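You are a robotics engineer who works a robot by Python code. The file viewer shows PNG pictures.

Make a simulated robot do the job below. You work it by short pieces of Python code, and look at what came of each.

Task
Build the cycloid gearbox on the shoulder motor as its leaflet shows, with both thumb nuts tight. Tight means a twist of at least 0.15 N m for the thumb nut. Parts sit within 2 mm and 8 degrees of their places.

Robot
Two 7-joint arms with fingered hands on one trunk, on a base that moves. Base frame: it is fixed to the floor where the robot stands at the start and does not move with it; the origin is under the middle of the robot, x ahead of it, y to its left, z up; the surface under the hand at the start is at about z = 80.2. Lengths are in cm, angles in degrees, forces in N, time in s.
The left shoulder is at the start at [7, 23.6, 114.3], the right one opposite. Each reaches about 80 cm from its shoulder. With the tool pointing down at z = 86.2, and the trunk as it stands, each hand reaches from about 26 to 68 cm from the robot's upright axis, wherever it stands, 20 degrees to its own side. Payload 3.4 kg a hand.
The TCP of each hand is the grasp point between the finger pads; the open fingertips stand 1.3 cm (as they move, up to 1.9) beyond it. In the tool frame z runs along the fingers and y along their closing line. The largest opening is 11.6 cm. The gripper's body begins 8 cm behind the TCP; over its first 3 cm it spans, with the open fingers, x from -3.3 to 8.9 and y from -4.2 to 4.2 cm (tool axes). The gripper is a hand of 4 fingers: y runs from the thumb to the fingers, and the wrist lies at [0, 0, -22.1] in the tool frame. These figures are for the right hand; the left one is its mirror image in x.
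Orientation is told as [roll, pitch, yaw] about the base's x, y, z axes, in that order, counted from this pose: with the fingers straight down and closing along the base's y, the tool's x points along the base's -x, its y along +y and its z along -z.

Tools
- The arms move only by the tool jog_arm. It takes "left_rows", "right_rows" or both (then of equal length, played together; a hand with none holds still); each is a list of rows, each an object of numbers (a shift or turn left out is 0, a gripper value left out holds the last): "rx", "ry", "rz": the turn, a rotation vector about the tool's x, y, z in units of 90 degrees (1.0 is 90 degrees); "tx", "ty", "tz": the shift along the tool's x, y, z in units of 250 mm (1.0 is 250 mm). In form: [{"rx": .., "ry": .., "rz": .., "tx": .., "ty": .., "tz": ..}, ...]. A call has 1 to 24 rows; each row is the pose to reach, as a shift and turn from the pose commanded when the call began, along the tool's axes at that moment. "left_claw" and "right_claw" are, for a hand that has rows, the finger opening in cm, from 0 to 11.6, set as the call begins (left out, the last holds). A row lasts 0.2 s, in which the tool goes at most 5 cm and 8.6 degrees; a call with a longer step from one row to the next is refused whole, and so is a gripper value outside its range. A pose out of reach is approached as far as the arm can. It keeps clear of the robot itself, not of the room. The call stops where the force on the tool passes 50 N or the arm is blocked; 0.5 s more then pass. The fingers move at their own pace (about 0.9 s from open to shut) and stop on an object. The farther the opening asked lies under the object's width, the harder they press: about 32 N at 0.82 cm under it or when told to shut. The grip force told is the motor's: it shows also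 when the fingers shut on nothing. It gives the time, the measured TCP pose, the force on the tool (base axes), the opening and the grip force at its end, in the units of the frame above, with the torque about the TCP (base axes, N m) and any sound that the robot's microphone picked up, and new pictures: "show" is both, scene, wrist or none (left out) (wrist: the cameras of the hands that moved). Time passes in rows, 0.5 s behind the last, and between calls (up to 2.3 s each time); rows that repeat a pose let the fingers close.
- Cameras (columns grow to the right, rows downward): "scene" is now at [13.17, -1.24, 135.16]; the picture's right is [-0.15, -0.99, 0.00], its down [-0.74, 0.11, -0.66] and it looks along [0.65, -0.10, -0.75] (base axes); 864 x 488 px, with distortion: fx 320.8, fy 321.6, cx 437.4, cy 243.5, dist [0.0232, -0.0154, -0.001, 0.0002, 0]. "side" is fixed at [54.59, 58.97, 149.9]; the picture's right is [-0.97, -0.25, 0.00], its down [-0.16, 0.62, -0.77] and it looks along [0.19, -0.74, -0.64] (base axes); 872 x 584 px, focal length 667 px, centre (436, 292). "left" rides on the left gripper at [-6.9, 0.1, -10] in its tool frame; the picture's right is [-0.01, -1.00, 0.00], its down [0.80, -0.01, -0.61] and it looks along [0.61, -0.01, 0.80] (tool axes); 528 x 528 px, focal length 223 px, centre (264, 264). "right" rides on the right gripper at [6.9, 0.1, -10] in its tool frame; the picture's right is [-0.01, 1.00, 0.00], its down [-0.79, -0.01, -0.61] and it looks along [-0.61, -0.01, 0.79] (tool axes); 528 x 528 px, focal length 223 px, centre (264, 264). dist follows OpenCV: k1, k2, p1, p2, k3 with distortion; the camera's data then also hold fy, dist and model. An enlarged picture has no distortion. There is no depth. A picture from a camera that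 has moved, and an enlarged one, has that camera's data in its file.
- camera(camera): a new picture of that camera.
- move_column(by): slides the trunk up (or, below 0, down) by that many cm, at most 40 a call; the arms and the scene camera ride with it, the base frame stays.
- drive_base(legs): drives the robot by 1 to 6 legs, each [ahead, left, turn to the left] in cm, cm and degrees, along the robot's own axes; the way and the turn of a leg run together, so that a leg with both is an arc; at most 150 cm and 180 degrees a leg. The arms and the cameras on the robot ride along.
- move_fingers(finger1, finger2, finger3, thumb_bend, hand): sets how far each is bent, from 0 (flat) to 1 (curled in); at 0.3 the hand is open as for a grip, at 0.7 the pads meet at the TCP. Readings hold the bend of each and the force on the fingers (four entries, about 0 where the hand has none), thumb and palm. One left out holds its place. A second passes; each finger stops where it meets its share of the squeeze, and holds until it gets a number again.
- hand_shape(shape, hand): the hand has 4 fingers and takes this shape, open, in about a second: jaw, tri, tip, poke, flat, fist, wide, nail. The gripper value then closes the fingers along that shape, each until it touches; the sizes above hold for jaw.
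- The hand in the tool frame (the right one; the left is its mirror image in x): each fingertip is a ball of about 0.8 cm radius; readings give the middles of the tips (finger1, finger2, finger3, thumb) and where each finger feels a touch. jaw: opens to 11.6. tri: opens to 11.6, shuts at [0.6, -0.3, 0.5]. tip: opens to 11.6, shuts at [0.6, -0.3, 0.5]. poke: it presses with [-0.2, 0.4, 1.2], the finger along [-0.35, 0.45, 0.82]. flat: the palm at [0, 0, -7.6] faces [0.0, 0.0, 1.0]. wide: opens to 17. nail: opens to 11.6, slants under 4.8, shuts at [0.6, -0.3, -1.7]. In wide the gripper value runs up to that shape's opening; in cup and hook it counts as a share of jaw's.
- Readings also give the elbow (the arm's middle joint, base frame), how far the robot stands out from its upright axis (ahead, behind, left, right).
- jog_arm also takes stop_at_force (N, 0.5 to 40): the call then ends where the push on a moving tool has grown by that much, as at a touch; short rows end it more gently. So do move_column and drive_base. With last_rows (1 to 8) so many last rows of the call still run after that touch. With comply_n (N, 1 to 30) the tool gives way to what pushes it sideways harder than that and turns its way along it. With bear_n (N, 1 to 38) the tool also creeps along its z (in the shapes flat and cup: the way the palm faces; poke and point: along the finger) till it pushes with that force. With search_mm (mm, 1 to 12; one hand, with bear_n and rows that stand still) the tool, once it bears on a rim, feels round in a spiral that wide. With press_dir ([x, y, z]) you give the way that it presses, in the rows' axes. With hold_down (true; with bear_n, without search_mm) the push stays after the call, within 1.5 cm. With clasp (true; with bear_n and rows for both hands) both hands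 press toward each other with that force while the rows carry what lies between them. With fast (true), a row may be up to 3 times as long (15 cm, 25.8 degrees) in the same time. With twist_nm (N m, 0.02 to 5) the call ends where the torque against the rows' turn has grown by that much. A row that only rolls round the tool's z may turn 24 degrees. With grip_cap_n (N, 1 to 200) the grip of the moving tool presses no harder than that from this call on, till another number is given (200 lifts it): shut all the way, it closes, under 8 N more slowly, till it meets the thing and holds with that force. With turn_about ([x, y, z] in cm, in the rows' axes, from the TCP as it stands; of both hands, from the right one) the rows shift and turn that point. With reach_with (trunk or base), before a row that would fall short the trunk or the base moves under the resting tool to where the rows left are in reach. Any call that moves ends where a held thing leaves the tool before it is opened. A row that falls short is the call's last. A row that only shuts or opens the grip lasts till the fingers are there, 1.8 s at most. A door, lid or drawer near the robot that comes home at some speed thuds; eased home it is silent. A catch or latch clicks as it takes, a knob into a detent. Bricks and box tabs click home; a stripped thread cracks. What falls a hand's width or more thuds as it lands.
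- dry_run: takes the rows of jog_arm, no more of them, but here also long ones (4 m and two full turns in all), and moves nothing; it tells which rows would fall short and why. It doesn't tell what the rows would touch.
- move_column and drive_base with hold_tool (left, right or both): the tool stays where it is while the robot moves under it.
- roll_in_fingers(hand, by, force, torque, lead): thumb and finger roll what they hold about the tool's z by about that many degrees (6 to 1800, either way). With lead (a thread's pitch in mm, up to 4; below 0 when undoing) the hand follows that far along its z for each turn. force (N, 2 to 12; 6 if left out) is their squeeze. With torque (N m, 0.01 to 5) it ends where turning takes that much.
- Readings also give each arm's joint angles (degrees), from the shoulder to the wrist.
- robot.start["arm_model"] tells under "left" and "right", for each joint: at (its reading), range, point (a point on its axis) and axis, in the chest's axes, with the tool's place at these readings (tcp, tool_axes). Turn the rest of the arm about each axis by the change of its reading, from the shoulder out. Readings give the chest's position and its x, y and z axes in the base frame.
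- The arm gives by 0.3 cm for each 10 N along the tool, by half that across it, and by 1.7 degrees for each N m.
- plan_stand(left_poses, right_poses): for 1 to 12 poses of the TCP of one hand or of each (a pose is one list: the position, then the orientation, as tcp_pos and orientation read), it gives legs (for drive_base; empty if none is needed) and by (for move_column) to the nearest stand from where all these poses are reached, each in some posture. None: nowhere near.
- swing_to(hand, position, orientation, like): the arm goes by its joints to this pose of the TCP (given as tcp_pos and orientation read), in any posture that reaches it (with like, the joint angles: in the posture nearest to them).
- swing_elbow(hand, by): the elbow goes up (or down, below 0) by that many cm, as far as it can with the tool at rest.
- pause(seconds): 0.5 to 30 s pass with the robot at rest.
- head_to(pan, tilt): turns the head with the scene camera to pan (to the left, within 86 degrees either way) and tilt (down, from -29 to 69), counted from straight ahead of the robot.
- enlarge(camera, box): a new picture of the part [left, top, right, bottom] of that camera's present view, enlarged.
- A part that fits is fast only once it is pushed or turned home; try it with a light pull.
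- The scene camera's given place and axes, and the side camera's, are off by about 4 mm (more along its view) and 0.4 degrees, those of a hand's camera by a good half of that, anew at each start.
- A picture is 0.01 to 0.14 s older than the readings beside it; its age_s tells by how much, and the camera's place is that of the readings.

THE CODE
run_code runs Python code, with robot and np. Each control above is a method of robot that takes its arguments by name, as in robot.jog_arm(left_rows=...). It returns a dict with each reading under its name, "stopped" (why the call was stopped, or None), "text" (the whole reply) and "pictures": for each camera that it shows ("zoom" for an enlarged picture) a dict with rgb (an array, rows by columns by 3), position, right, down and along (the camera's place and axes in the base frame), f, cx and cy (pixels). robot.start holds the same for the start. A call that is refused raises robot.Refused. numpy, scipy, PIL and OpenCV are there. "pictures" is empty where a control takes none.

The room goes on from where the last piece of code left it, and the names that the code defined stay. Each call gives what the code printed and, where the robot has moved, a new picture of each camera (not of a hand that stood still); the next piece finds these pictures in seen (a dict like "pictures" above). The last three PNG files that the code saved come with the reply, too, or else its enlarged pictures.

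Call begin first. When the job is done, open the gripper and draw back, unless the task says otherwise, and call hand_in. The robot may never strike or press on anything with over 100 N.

Request:
begin()

```text
The code runs in /workdir/runs/start0.
t: 0.0
left_tcp_pos: [39.05, 12.81, 117.6]
left_orientation: [0.0, 0.2, 0.1]
left_wrist_force: [0.4, -1.1, 0.1]
left_torque: [-0.04, 0.0, -0.04]
left_grip_width: 11.6
left_gripper_force: 0.0
left_shape: jaw
left_bend: [0.3, 0.3, 0.3, 0.3]
left_finger forces: [0.1, 0.1, 0.0, 0.0, 0.2, 0.0]
left_fingertips: [[-1.9, 6.58, 0.47], [1.87, 6.56, 0.46], [1.85, -6.56, 0.49], [-1.81, -6.54, 0.49]]
left_joint angles: [116.6, 36.3, -75.2, 98.5, -61.8, 115.2, -18.5]
left_elbow: [27.67, 37.18, 125.3]
right_tcp_pos: [40.4, -21.37, 108.53]
right_orientation: [0.0, 0.1, -0.1]
right_wrist_force: [-0.4, 0.1, -0.4]
right_torque: [-0.01, 0.0, 0.03]
right_grip_width: 11.61
right_gripper_force: 0.0
right_shape: jaw
right_bend: [0.3, 0.3, 0.3, 0.3]
right_finger forces: [0.0, 0.0, 0.0, 0.0, 0.1, 0.1]
right_fingertips: [[1.96, 6.6, 0.49], [-1.93, 6.58, 0.52], [-1.93, -6.55, 0.47], [1.85, -6.64, 0.49]]
right_joint angles: [95.2, 53.8, -65.3, 112.3, -75.3, 115.2, 152.4]
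right_elbow: [25.11, -44.02, 117.17]
trunk travel left (down, up): [-65.0, 29.0]
robot x, y, heading: [-0.15, -0.41, -0.3]
stands out: [48.7, 26.3, 44.5, 51.4]
chest position: [0.24, 0.05, 114.33]
chest axes: [[1.0, 0.0, -0.0026], [0.0, 1.0, 0.0004], [0.0026, -0.0004, 1.0]]
head pan, tilt: [-8.7, 48.6]
at 0 s; pictures: scene, right, left, side
```

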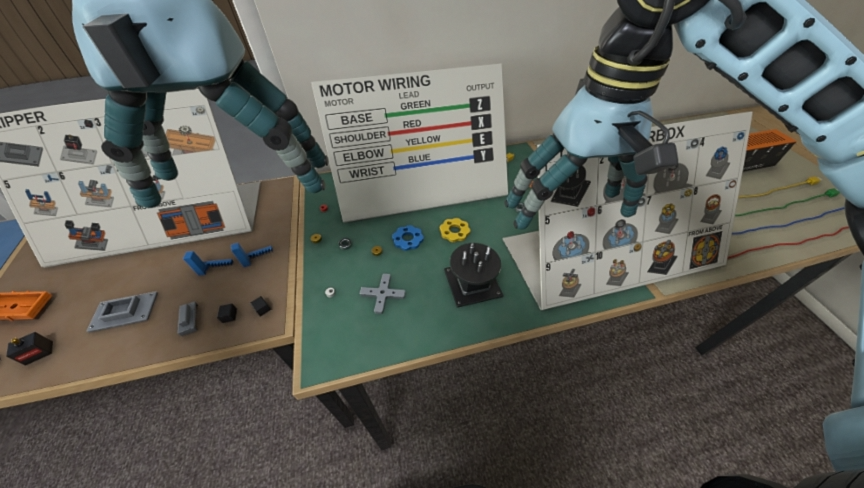

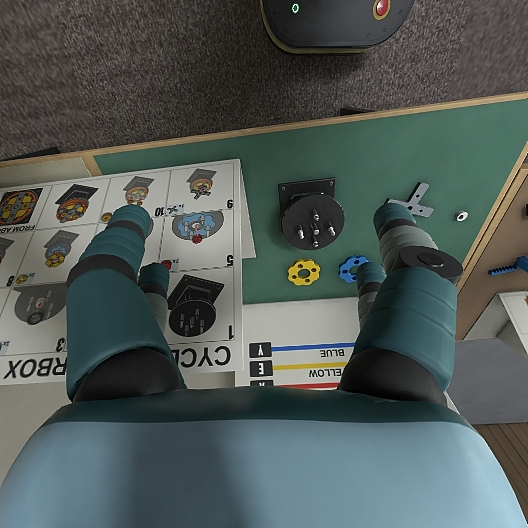

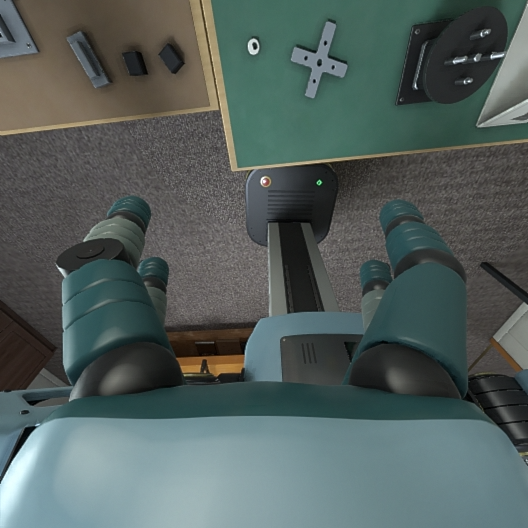

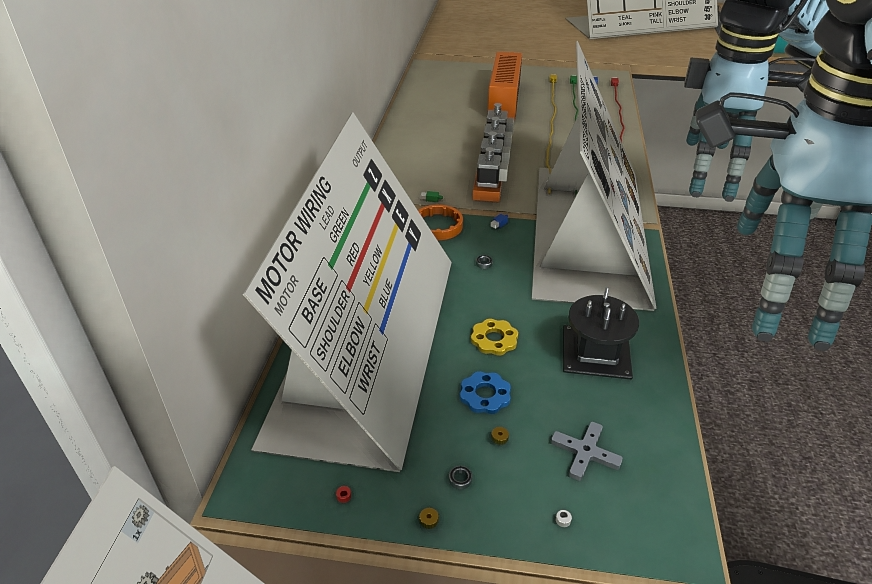

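```python
import numpy as np
from PIL import Image
r=robot.enlarge(camera="scene", box=[530,100,770,320])
print(r['text'])
r=robot.enlarge(camera="right", box=[0,150,260,400])
r=robot.enlarge(camera="side", box=[320,180,680,560])
print(robot.start.keys())
print(robot.start['arm_model'])
```

```text
2.23 times; it has an f, cx and cy of its own
dict_keys(['stopped', 'text', 't', 'left_tcp_pos', 'left_orientation', 'left_wrist_force', 'left_torque', 'left_grip_width', 'left_gripper_force', 'left_shape', 'left_bend', 'left_finger forces', 'left_fingertips', 'left_joint angles', 'left_elbow', 'right_tcp_pos', 'right_orientation', 'right_wrist_force', 'right_torque', 'right_grip_width', 'right_gripper_force', 'right_shape', 'right_bend', 'right_finger forces', 'right_fingertips', 'right_joint angles', 'right_elbow', 'trunk travel left (down, up)', 'robot x, y, heading', 'stands out', 'chest position', 'chest axes', 'head pan, tilt', 'pictures', 'arm_model'])
{'left': {'at': [116.63, 36.3, -75.22, 98.47, -61.8, 115.17, -18.45], 'range': [[-66.0, 170.0], [-23.0, 147.0], [-147.0, 147.0], [2.0, 144.0], [-164.0, 164.0], [-115.0, 115.0], [-172.0, 172.0]], 'point': [[6.7, 16.96, 0.02], [6.7, 23.65, 0.02], [12.6, 28.51, 3.0], [27.51, 37.61, 11.34], [32.5, 30.63, 16.72], [38.39, 12.92, 25.53], [38.42, 12.92, 20.03]], 'axis': [[0.0, -1.0, 0.0004], [-0.4506, 0.0003, 0.8928], [-0.7195, -0.5921, -0.3629], [0.5704, -0.2058, -0.7951], [-0.2857, 0.8579, -0.4271], [0.9482, 0.3177, 0.0038], [-0.0042, 0.0007, 1.0]], 'slides': [False, False, False, False, False, False, False], 'tcp': [38.49, 12.91, 3.39], 'tool_axes': [[-1.0, -0.0012, -0.0042], [-0.0012, 1.0, -0.0007], [0.0042, -0.0007, -1.0]]}, 'right': {'at': [95.17, 53.8, -65.32, 112.26, -75.26, 115.19, 152.38], 'range': [[-66.0, 170.0], [-23.0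, 147.0], [-147.0, 147.0], [2.0, 144.0], [-164.0, 164.0], [-115.0, 115.0], [-172.0, 172.0]], 'point': [[6.7, -16.88, 0.03], [6.7, -23.57, 0.04], [11.52, -30.19, 0.49], [24.76, -44.1, 2.93], [31.13, -37.86, 7.74], [39.74, -21.3, 16.55], [39.76, -21.31, 11.05]], 'axis': [[0.0, -1.0, 0.0004], [0.0927, -0.0004, -0.9957], [0.588, -0.807, 0.055], [-0.4198, -0.2463, 0.8736], [0.4172, 0.8024, 0.4267], [-0.8864, 0.463, -0.0041], [0.0042, -0.0008, -1.0]], 'slides': [False, False, False, False, False, False, False], 'tcp': [39.83, -21.32, -5.59], 'tool_axes': [[-1.0, -0.0006, -0.0042], [-0.0006, 1.0, -0.0008], [0.0042, -0.0008, -1.0]]}}
at 0 s; pictures: 002_zoom.png, 003_zoom.png, 004_zoom.png
```

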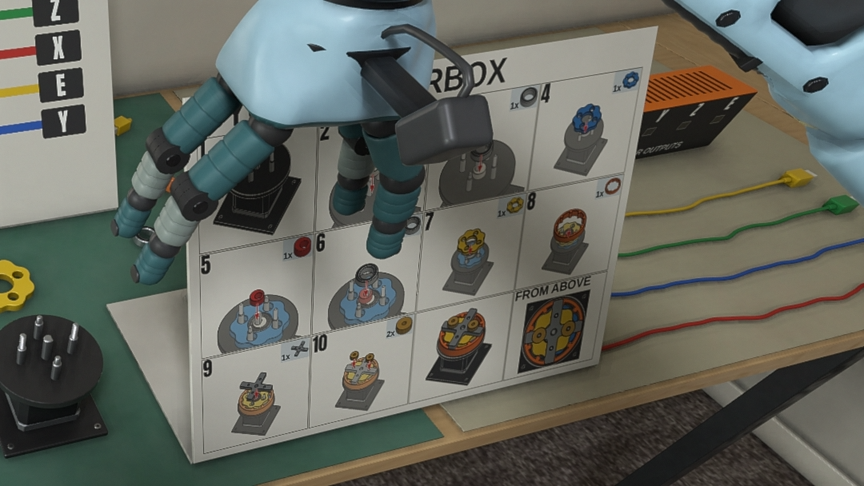

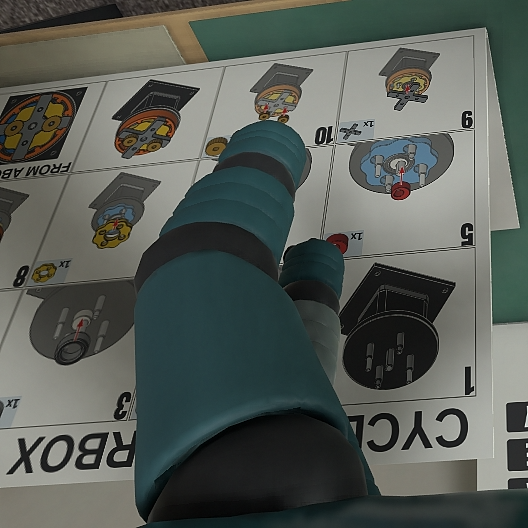

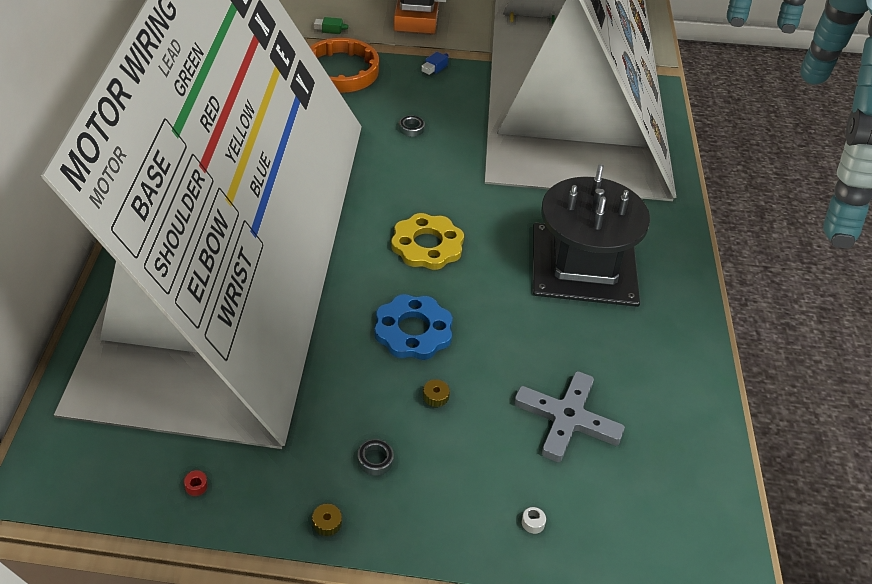

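```python
from scipy.spatial.transform import Rotation as Rot
import cv2, json
R0=np.diag([-1.,1,-1])
def o2R(o): return Rot.from_euler('xyz',o,degrees=True).as_matrix()@R0
def R2o(R): return Rot.from_matrix(R@R0.T).as_euler('xyz',degrees=True)
S={'last':robot.start}
CMD={}
def upd(r):
    if 'right_tcp_pos' in r: S['last']=r
    return r
def pose(h):
    r=S['last']; return np.array(r[h+'_tcp_pos'],float), o2R(r[h+'_orientation'])
def brief(r,h):
    print('t',r['t'],h,'pos',r[h+'_tcp_pos'],'ori',r[h+'_orientation'],'F',r[h+'_wrist_force'],'T',r[h+'_torque'],'w',r[h+'_grip_width'],'gf',r[h+'_gripper_force'],'stopped',r['stopped'])
def mkrow(dp,rv):
    return dict(tx=float(dp[0]/25),ty=float(dp[1]/25),tz=float(dp[2]/25),rx=float(rv[0]/90),ry=float(rv[1]/90),rz=float(rv[2]/90))
def rows_to(h,p,R=None,step=3.0,astep=7.0,minrows=1,frm=None):
    p0,Rc=pose(h) if frm is None else frm
    if R is None: R=Rc
    dp=Rc.T@(np.array(p,float)-p0)
    rv=Rot.from_matrix(Rc.T@R).as_rotvec(degrees=True)
    n=max(minrows,int(np.ceil(np.linalg.norm(dp)/step)),int(np.ceil(np.linalg.norm(rv)/astep)))
    return [mkrow(dp*i/n,rv*i/n) for i in range(1,n+1)]
def goto(h,p,o=None,step=3.0,astep=7.0,quiet=False,**kw):
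    R=None if o is None else (o2R(o) if np.ndim(o)==1 else o)
    if R is None: R=pose(h)[1]
    for k in range(6):
        rows=rows_to(h,p,R,step,astep)
        last=len(rows)<=24
        r=upd(robot.jog_arm(**{h+'_rows':rows[:24]},**kw))
        if last or r['stopped']: break
    if not quiet: brief(r,h)
    return r
print(robot.dry_run(right_rows=rows_to('right',[25,-45,112],step=10))['text'])
r=goto('right',[27,-47,114],[0,0,0])
print(r['text'])
```

```text
right hand would fall short: row 2, 3 (row 2: joint 1, 6 at its end (1 is at the shoulder); short by 3.0 cm and 0.0 degrees; another posture of the arm reaches the last pose; with reach_with the robot looks for a place from which the rows are in reach)
right fingertips at the last pose, as now bent (base frame): [[23.0, -38.4, 111.5], [26.8, -38.4, 111.5], [26.8, -51.6, 111.5], [23.0, -51.6, 111.5]]
t 2.6 right pos [32.89, -35.84, 111.61] ori [0.0, 0.1, -0.1] F [-0.5, -0.9, 0.3] T [-0.01, -0.03, 0.0] w 11.61 gf 0.1 stopped None
t: 2.6
left_tcp_pos: [39.23, 12.72, 117.57]
left_orientation: [0.0, 0.2, 0.1]
left_wrist_force: [0.2, -0.7, -0.2]
left_torque: [-0.02, -0.01, 0.01]
left_grip_width: 11.6
left_gripper_force: 0.1
left_shape: jaw
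left_bend: [0.3, 0.3, 0.3, 0.3]
left_finger forces: [0.0, 0.0, 0.1, 0.0, 0.0, 0.1]
left_fingertips: [[-1.9, 6.58, 0.47], [1.87, 6.56, 0.46], [1.85, -6.56, 0.49], [-1.81, -6.54, 0.49]]
left_joint angles: [116.8, 36.0, -75.2, 97.9, -61.8, 115.4, -18.6]
left_elbow: [27.85, 37.46, 125.4]
right_tcp_pos: [32.89, -35.84, 111.61]
right_orientation: [0.0, 0.1, -0.1]
right_wrist_force: [-0.5, -0.9, 0.3]
right_torque: [-0.01, -0.03, 0.0]
right_grip_width: 11.61
right_gripper_force: 0.1
right_shape: jaw
right_bend: [0.3, 0.3, 0.3, 0.3]
right_finger forces: [0.1, 0.0, 0.0, 0.0, 0.0, 0.1]
right_fingertips: [[1.96, 6.6, 0.49], [-1.93, 6.58, 0.52], [-1.93, -6.55, 0.47], [1.85, -6.64, 0.49]]
right_joint angles: [168.5, 81.8, -133.3, 118.5, -64.1, 115.7, 128.7]
right_elbow: [10.06, -50.53, 120.02]
right hand out of reach, approached as far as the arm can: row 6 (row 6: joint 1, 6 at its end (1 is at the shoulder); short by 1.1 cm and 0.0 degrees)
right joints allow a turn about the tool's z of: [40.0, -300.0]
trunk travel left (down, up): [-65.0, 29.0]
robot x, y, heading: [-0.15, -0.41, -0.3]
stands out: [48.7, 26.3, 44.3, 57.2]
chest position: [0.2, -0.02, 114.14]
chest axes: [[1.0, 0.0, -0.0021], [0.0, 1.0, 0.0008], [0.0021, -0.0008, 1.0]]
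head pan, tilt: [-8.7, 48.6]
at 3 s; pictures: scene, right, side
```

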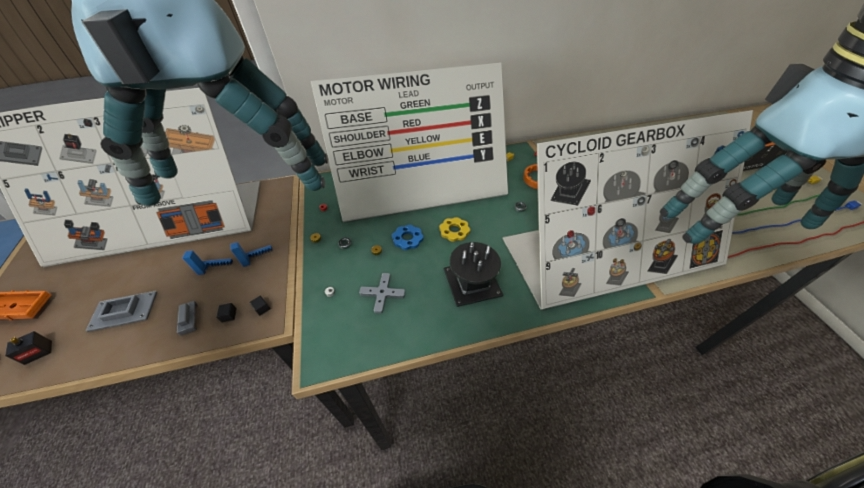

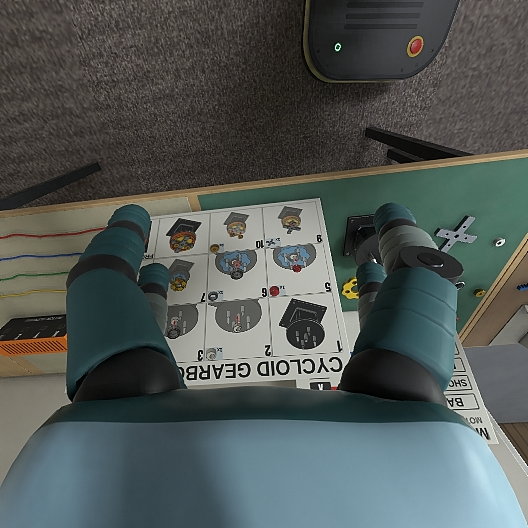

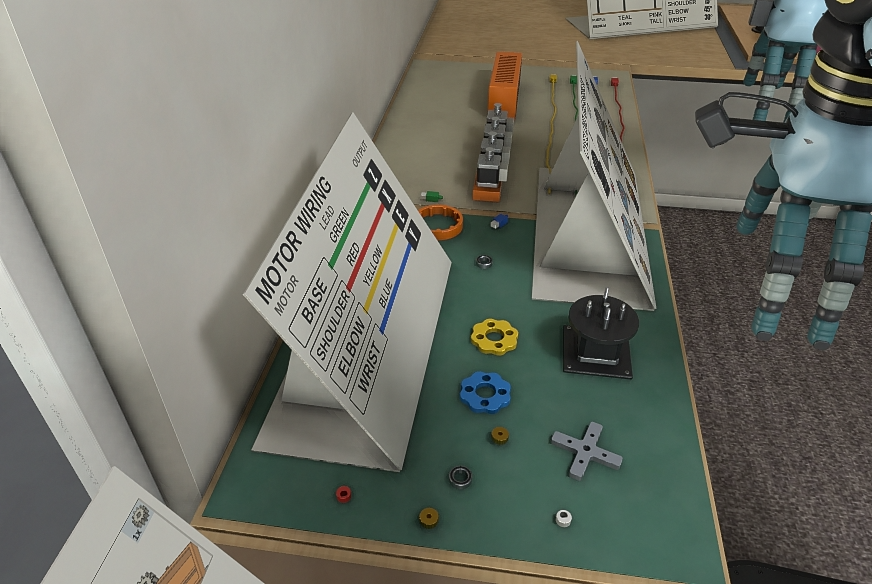

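```python
def save(rgb,name,rot=0,scale=1):
    im=Image.fromarray(np.asarray(rgb).astype(np.uint8))
    if rot: im=im.rotate(rot,expand=True)
    if scale!=1: im=im.resize((int(im.width*scale),int(im.height*scale)),Image.LANCZOS)
    im.save(name)
def zoom(cam,box): return robot.enlarge(camera=cam,box=[int(b) for b in box])['pictures']['zoom']
save(zoom('scene',[535,135,679,216])['rgb'],'a.png',scale=1.5)
save(zoom('scene',[535,190,679,271])['rgb'],'b.png',scale=1.5)
save(zoom('right',[200,200,350,365])['rgb'],'c.png',rot=180,scale=2)
```

```text
at 3 s; pictures: a.png, b.png, c.png
```

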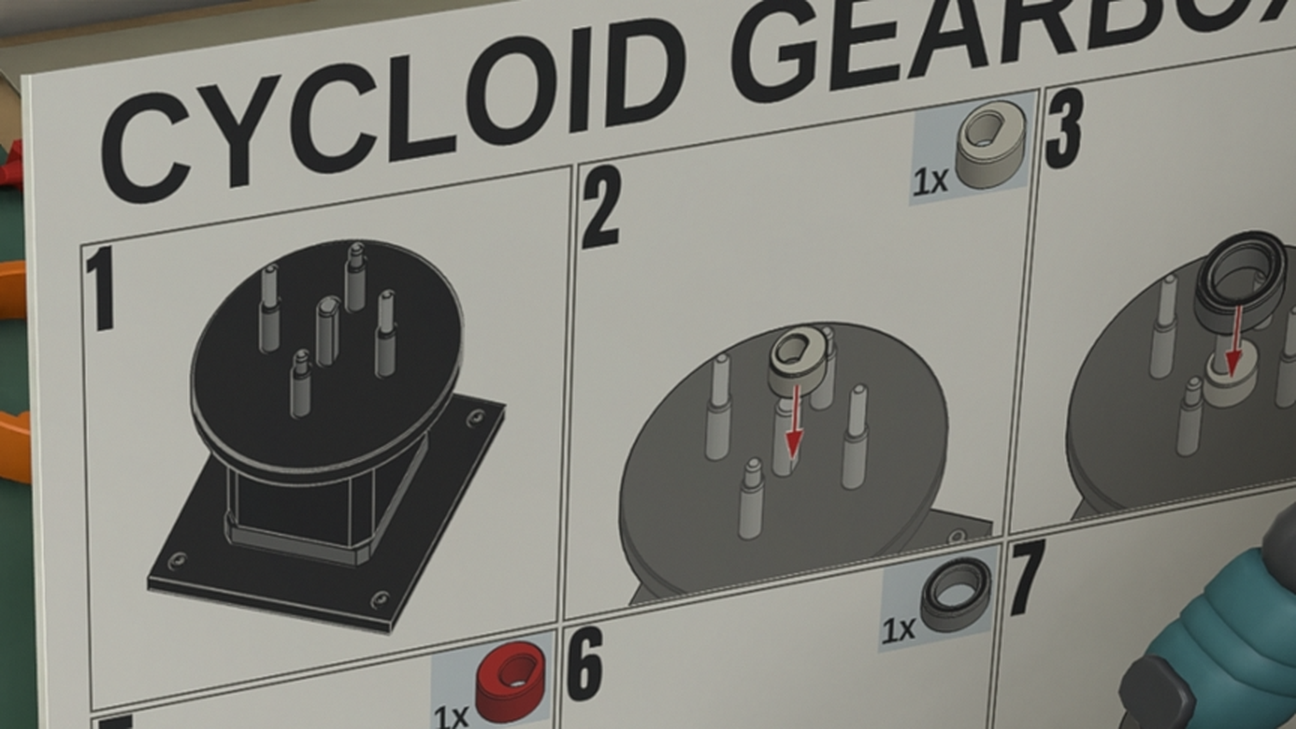

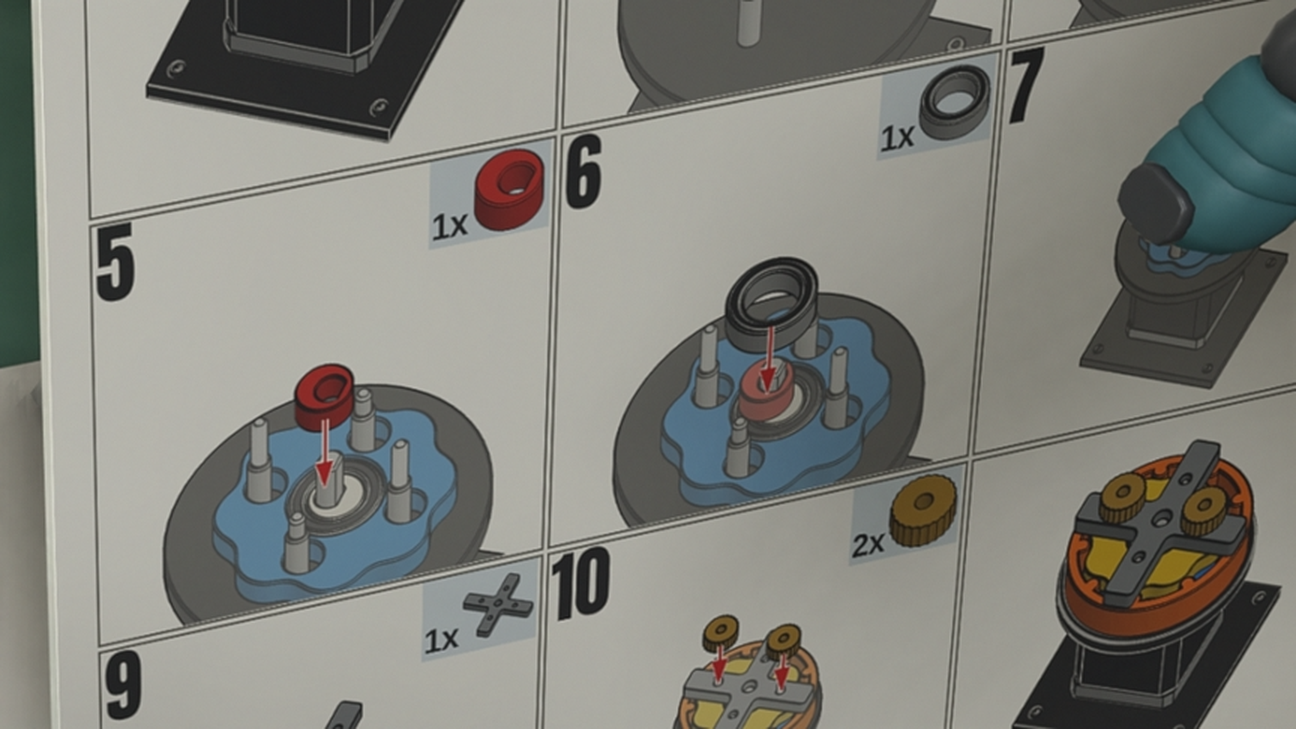

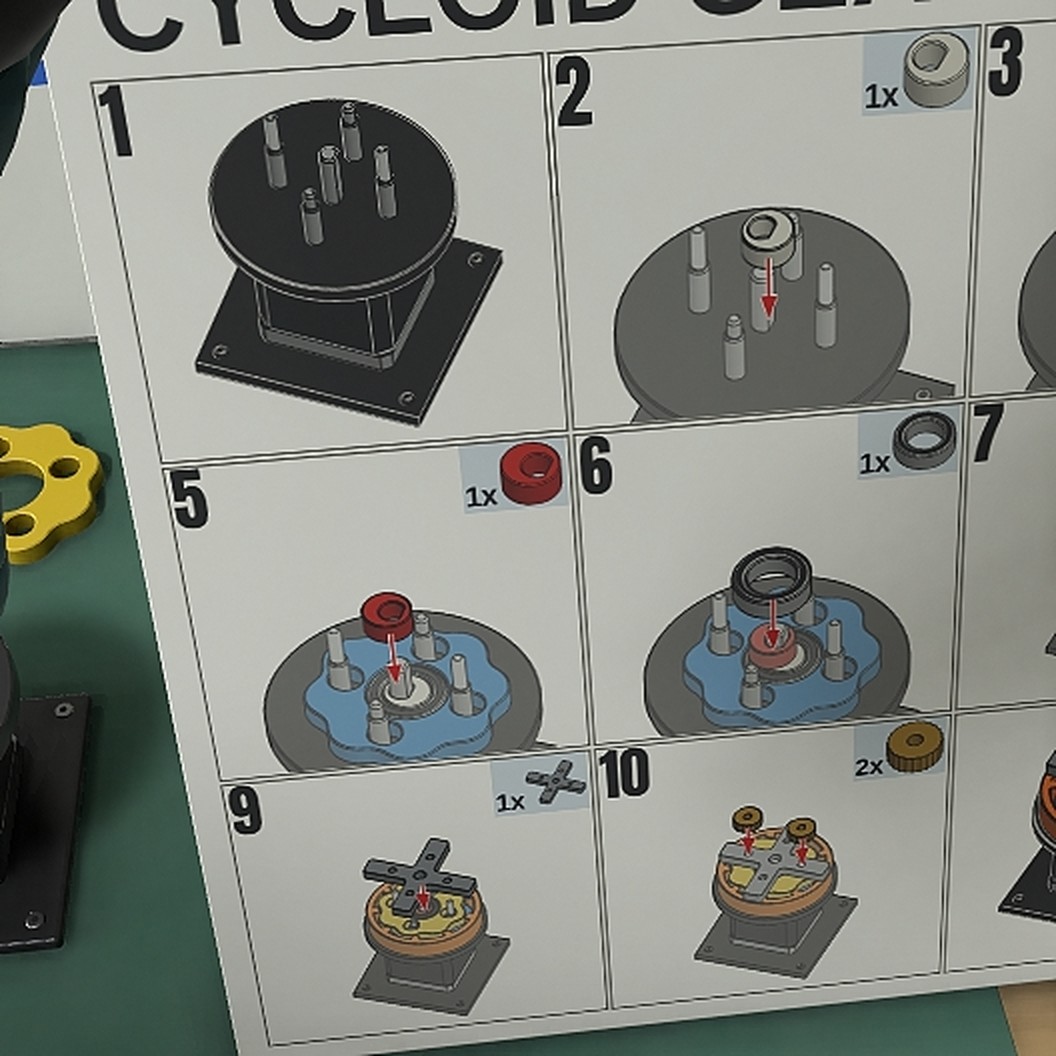

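```python
print(robot.dry_run(right_rows=rows_to('right',[33,-48,110],step=5))['text'])
r=goto('right',[33,-48,110],[0,0,0],show='wrist')
```

```text
right hand would fall short: row 1, 2, 3 (row 1: joint 1, 6 at its end (1 is at the shoulder); short by 4.0 cm and 0.0 degrees; another posture of the arm reaches the last pose; with reach_with the robot looks for a place from which the rows are in reach)
right fingertips at the last pose, as now bent (base frame): [[31.0, -41.4, 109.5], [34.8, -41.4, 109.5], [34.8, -54.6, 109.5], [31.0, -54.6, 109.5]]
t 3.1 right pos [32.94, -35.84, 111.52] ori [0.0, 0.1, -0.1] F [-0.7, -0.8, -0.1] T [0.02, 0.0, 0.0] w 11.61 gf 0.1 stopped None
at 3 s; pictures: scene, side
```

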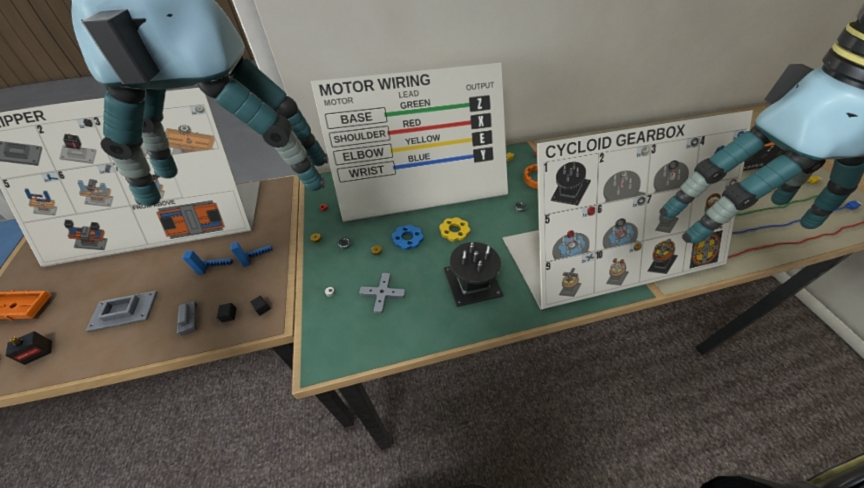

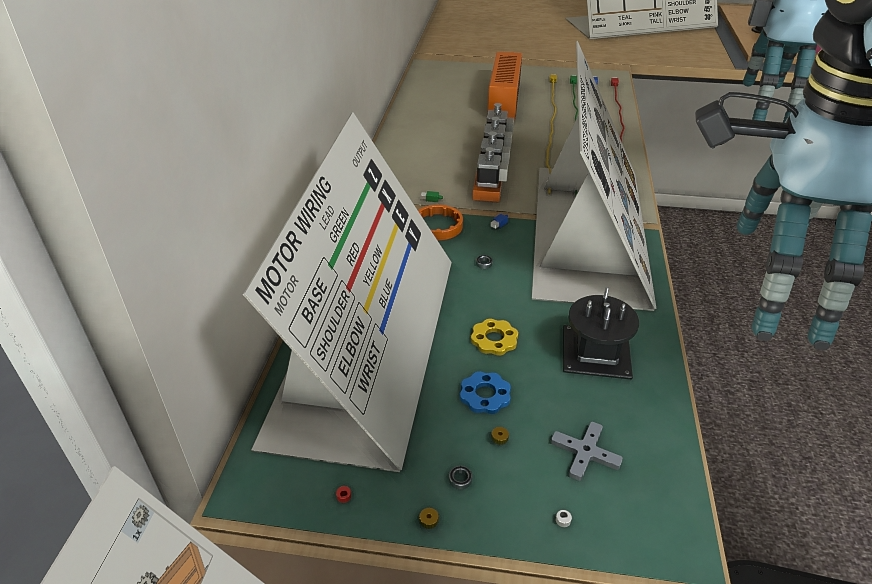

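```python
r=goto('right',[40.4,-18,108.5],[0,0,0])
print(r['right_joint angles'])
save(zoom('scene',[640,120,770,200])['rgb'],'a.png',scale=1.5)
save(zoom('scene',[630,175,760,250])['rgb'],'b.png',scale=1.5)
save(zoom('scene',[630,220,750,290])['rgb'],'c.png',scale=1.5)
```

```text
t 5.2 right pos [40.38, -17.74, 108.65] ori [0.0, 0.1, -0.1] F [0.1, -0.2, -0.1] T [0.0, -0.02, 0.02] w 11.61 gf 0.0 stopped None
[139.2, 46.7, -116.1, 111.0, -56.1, 90.5, 146.6]
at 5 s; pictures: scene, right, side, a.png, b.png, c.png
```

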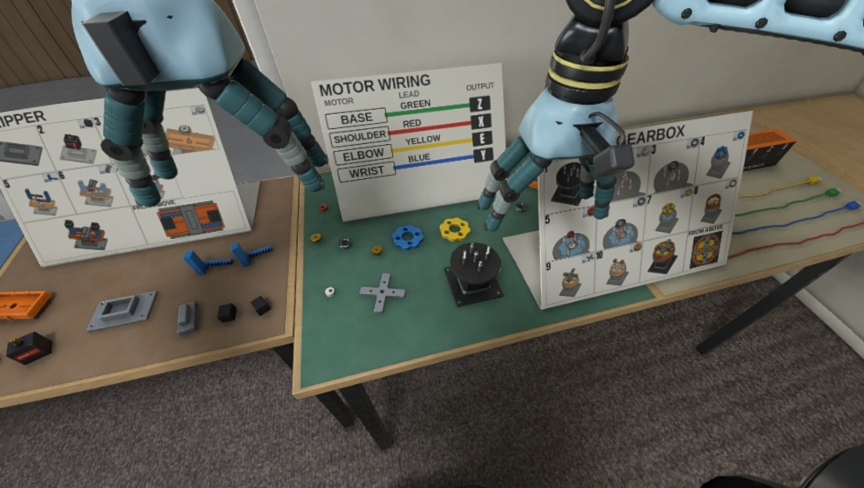

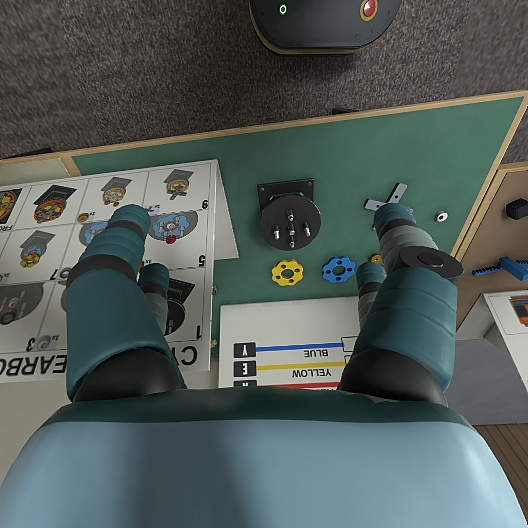

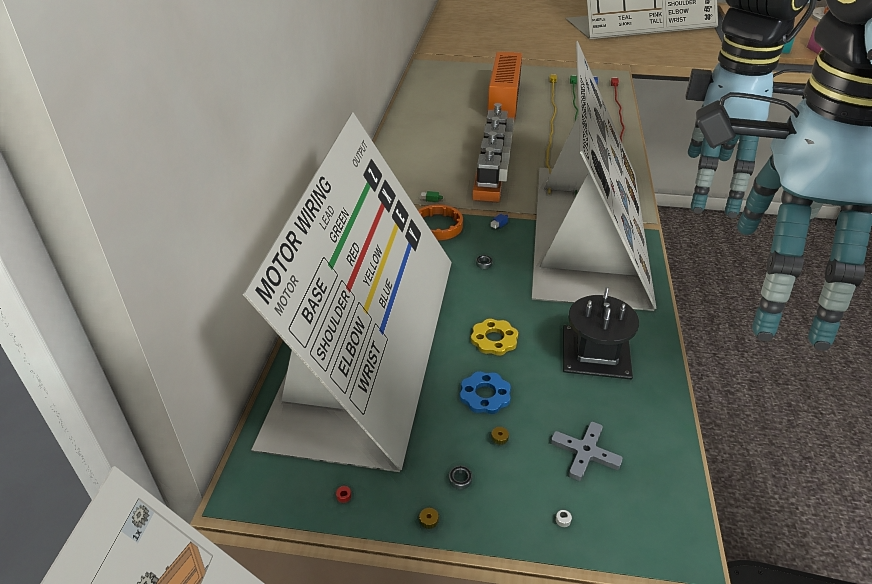

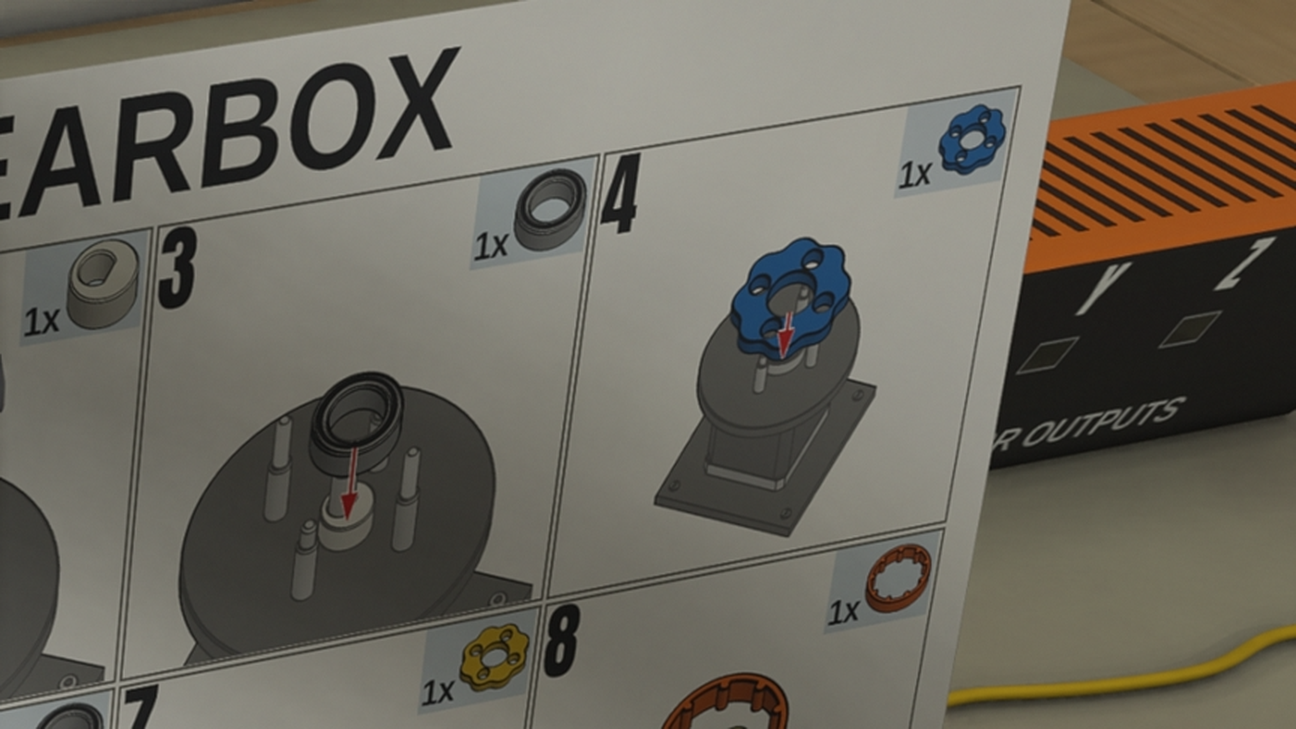

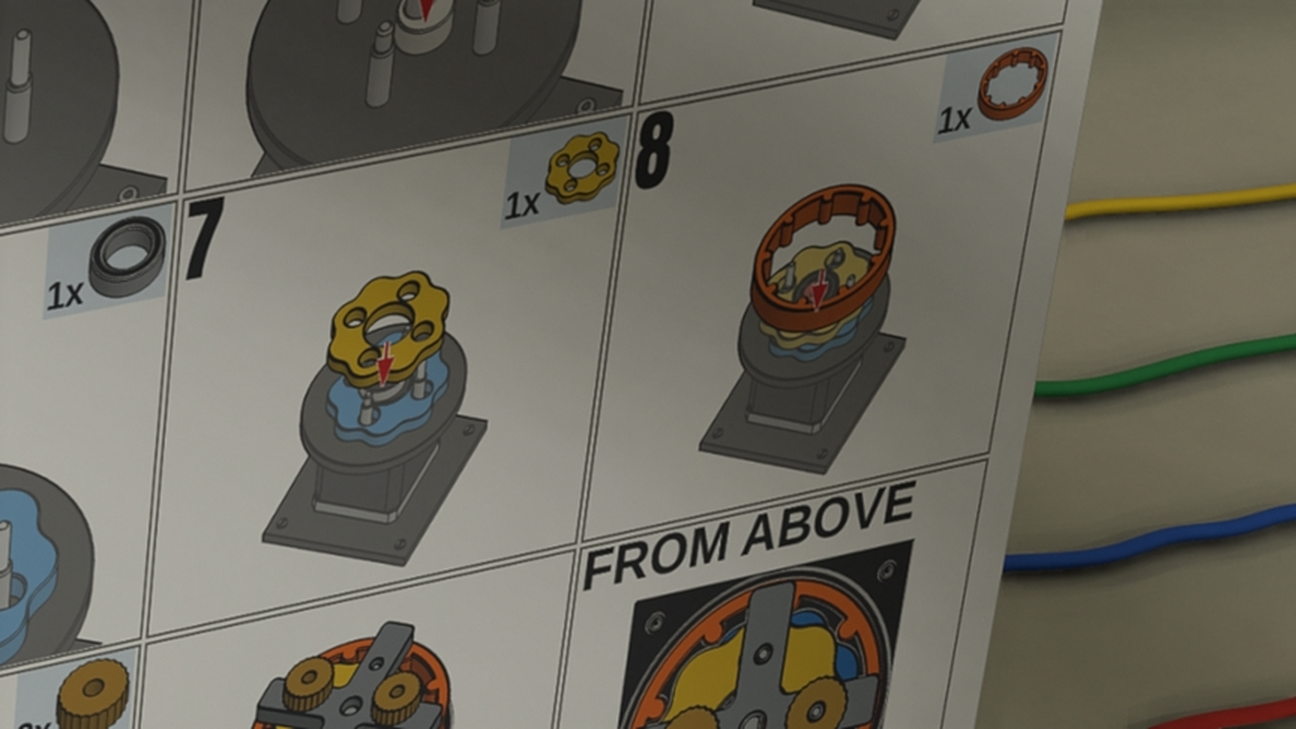

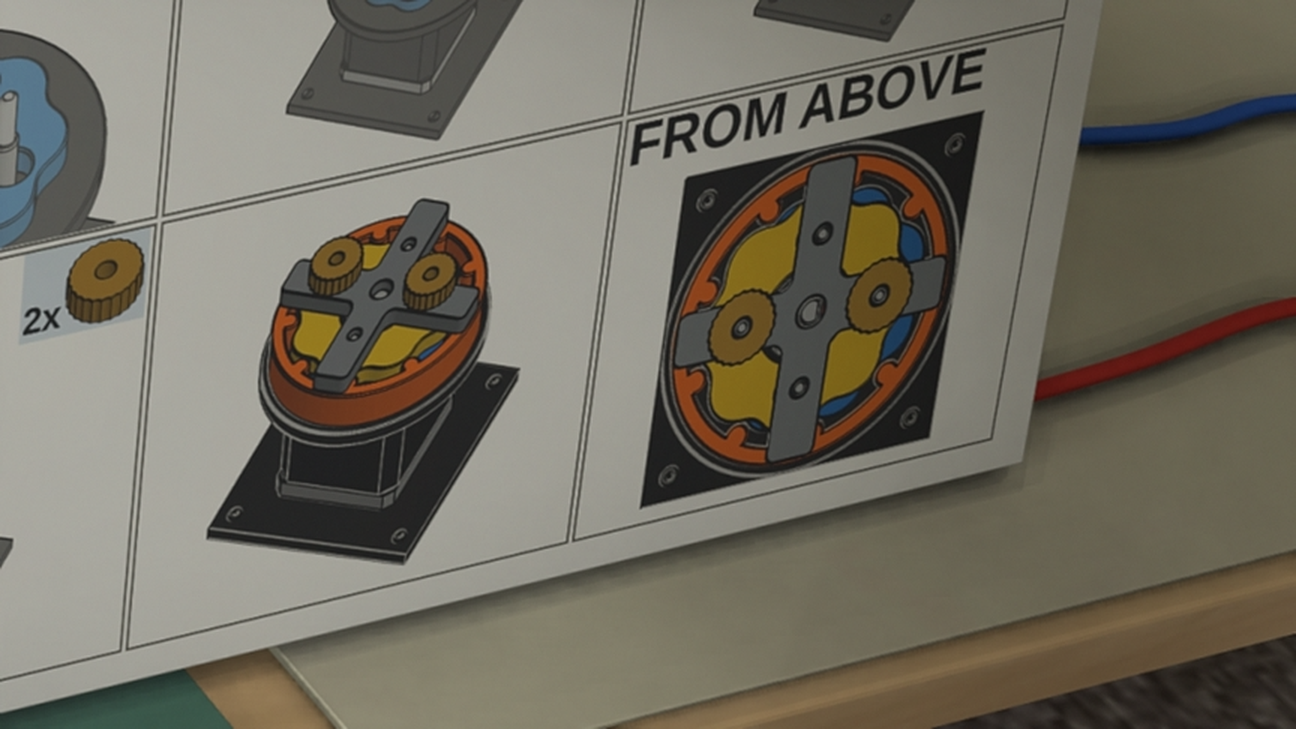

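```python
def ray(pic,u,v):
    if pic.get('dist') is not None and np.any(pic.get('dist')):
        K=np.array([[pic['f'],0,pic['cx']],[0,pic.get('fy',pic['f']),pic['cy']],[0,0,1]])
        x,y=cv2.undistortPoints(np.array([[[u,v]]],float),K,np.array(pic['dist'],float))[0,0]
    else:
        x=(u-pic['cx'])/pic['f']; y=(v-pic['cy'])/pic.get('fy',pic['f'])
    d=np.array(pic['along'])+x*np.array(pic['right'])+y*np.array(pic['down'])
    return np.array(pic['position'],float), d/np.linalg.norm(d)
def onz(pic,u,v,z):
    o,d=ray(pic,u,v); return o+d*(z-o[2])/d[2]
def proj(pic,P):
    P=np.atleast_2d(P)-np.array(pic['position'])
    x=P@np.array(pic['right']); y=P@np.array(pic['down']); z=P@np.array(pic['along'])
    return np.c_[pic['cx']+pic['f']*x/z, pic['cy']+pic.get('fy',pic['f'])*y/z]
def tri(rays):
    A=np.zeros((3,3)); b=np.zeros(3)
    for o,d in rays:
        M=np.eye(3)-np.outer(d,d); A+=M; b+=M@o
    p=np.linalg.solve(A,b)
    return p,[float(np.linalg.norm(np.cross(p-o,d))) for o,d in rays]
print({k:v for k,v in seen['scene'].items() if k!='rgb'})
print({k:v for k,v in seen['right'].items() if k!='rgb'})
sc=seen['scene']; sd=seen['side']
for n,a,b in [('white',(329,291),(563,516)),('red',(323,207),(343,492)),('nutA',(315,237),(428,514)),('nutB',(377,250),(499,433)),('brgA',(344,242),(460,475)),('blue',(407,236),(485,389)),('yellow',(454,229),(494,334)),('cross',(382,292),(586,448))]:
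    p,e=tri([ray(sc,*a),ray(sd,*b)]); print(n,p.round(2),np.round(e,2))
print('brgB',onz(sd,484,260,80.9),'ring',onz(sd,438,218,81.5))
z1=zoom('scene',[420,230,540,310]); save(z1['rgb'],'a.png',scale=1.5)
z2=zoom('side',[540,275,690,385]); save(z2['rgb'],'b.png',scale=1.5)
z3=zoom('right',[250,172,338,260]); save(z3['rgb'],'c.png',scale=2)
print({k:v for k,v in z3.items() if k!='rgb'})
```

```text
{'position': array([ 13.13,  -1.26, 135.04]), 'right': array([-1.512e-01, -9.885e-01, -2.000e-04]), 'down': array([-0.7434,  0.1138, -0.6591]), 'along': array([ 0.6515, -0.0995, -0.7521]), 'f': 320.8, 'cx': 437.4, 'cy': 243.5, 'fy': 321.6, 'dist': array([ 0.0232, -0.0154, -0.001 ,  0.0002,  0.    ]), 'model': 'radial', 'age_s': 0.106}
{'position': array([ 33.59, -17.8 , 118.63]), 'right': array([ 8.e-03,  1.e+00, -3.e-04]), 'down': array([ 0.7961, -0.0062,  0.6052]), 'along': array([ 0.6051, -0.0051, -0.7961]), 'f': 222.7, 'cx': 264.0, 'cy': 264.0, 'age_s': 0.096}
white [51.07 14.65 80.88] [0.13 0.13]
red [76.75 17.92 80.56] [0.13 0.13]
nutA [66.03 18.63 81.27] [0.19 0.19]
nutB [60.33  4.93 80.92] [0.17 0.17]
brgA [63.8  12.24 80.85] [0.1 0.1]
blue [63.57 -1.99 80.86] [0.18 0.18]
yellow [ 64.44 -13.17  80.63] [0.26 0.26]
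cross [49.33  4.29 80.75] [0.14 0.14]
brgB [ 69.67254542 -30.71789878  80.9       ] ring [ 80.26723863 -40.27180288  81.5       ]
{'position': array([ 33.59, -17.8 , 118.63]), 'right': array([ 8.e-03,  1.e+00, -3.e-04]), 'down': array([ 0.7961, -0.0062,  0.6052]), 'along': array([ 0.6051, -0.0051, -0.7961]), 'f': 1336.5, 'cx': 84.0, 'cy': 552.0, 'age_s': 0.096}
at 5 s; pictures: a.png, b.png, c.png
```

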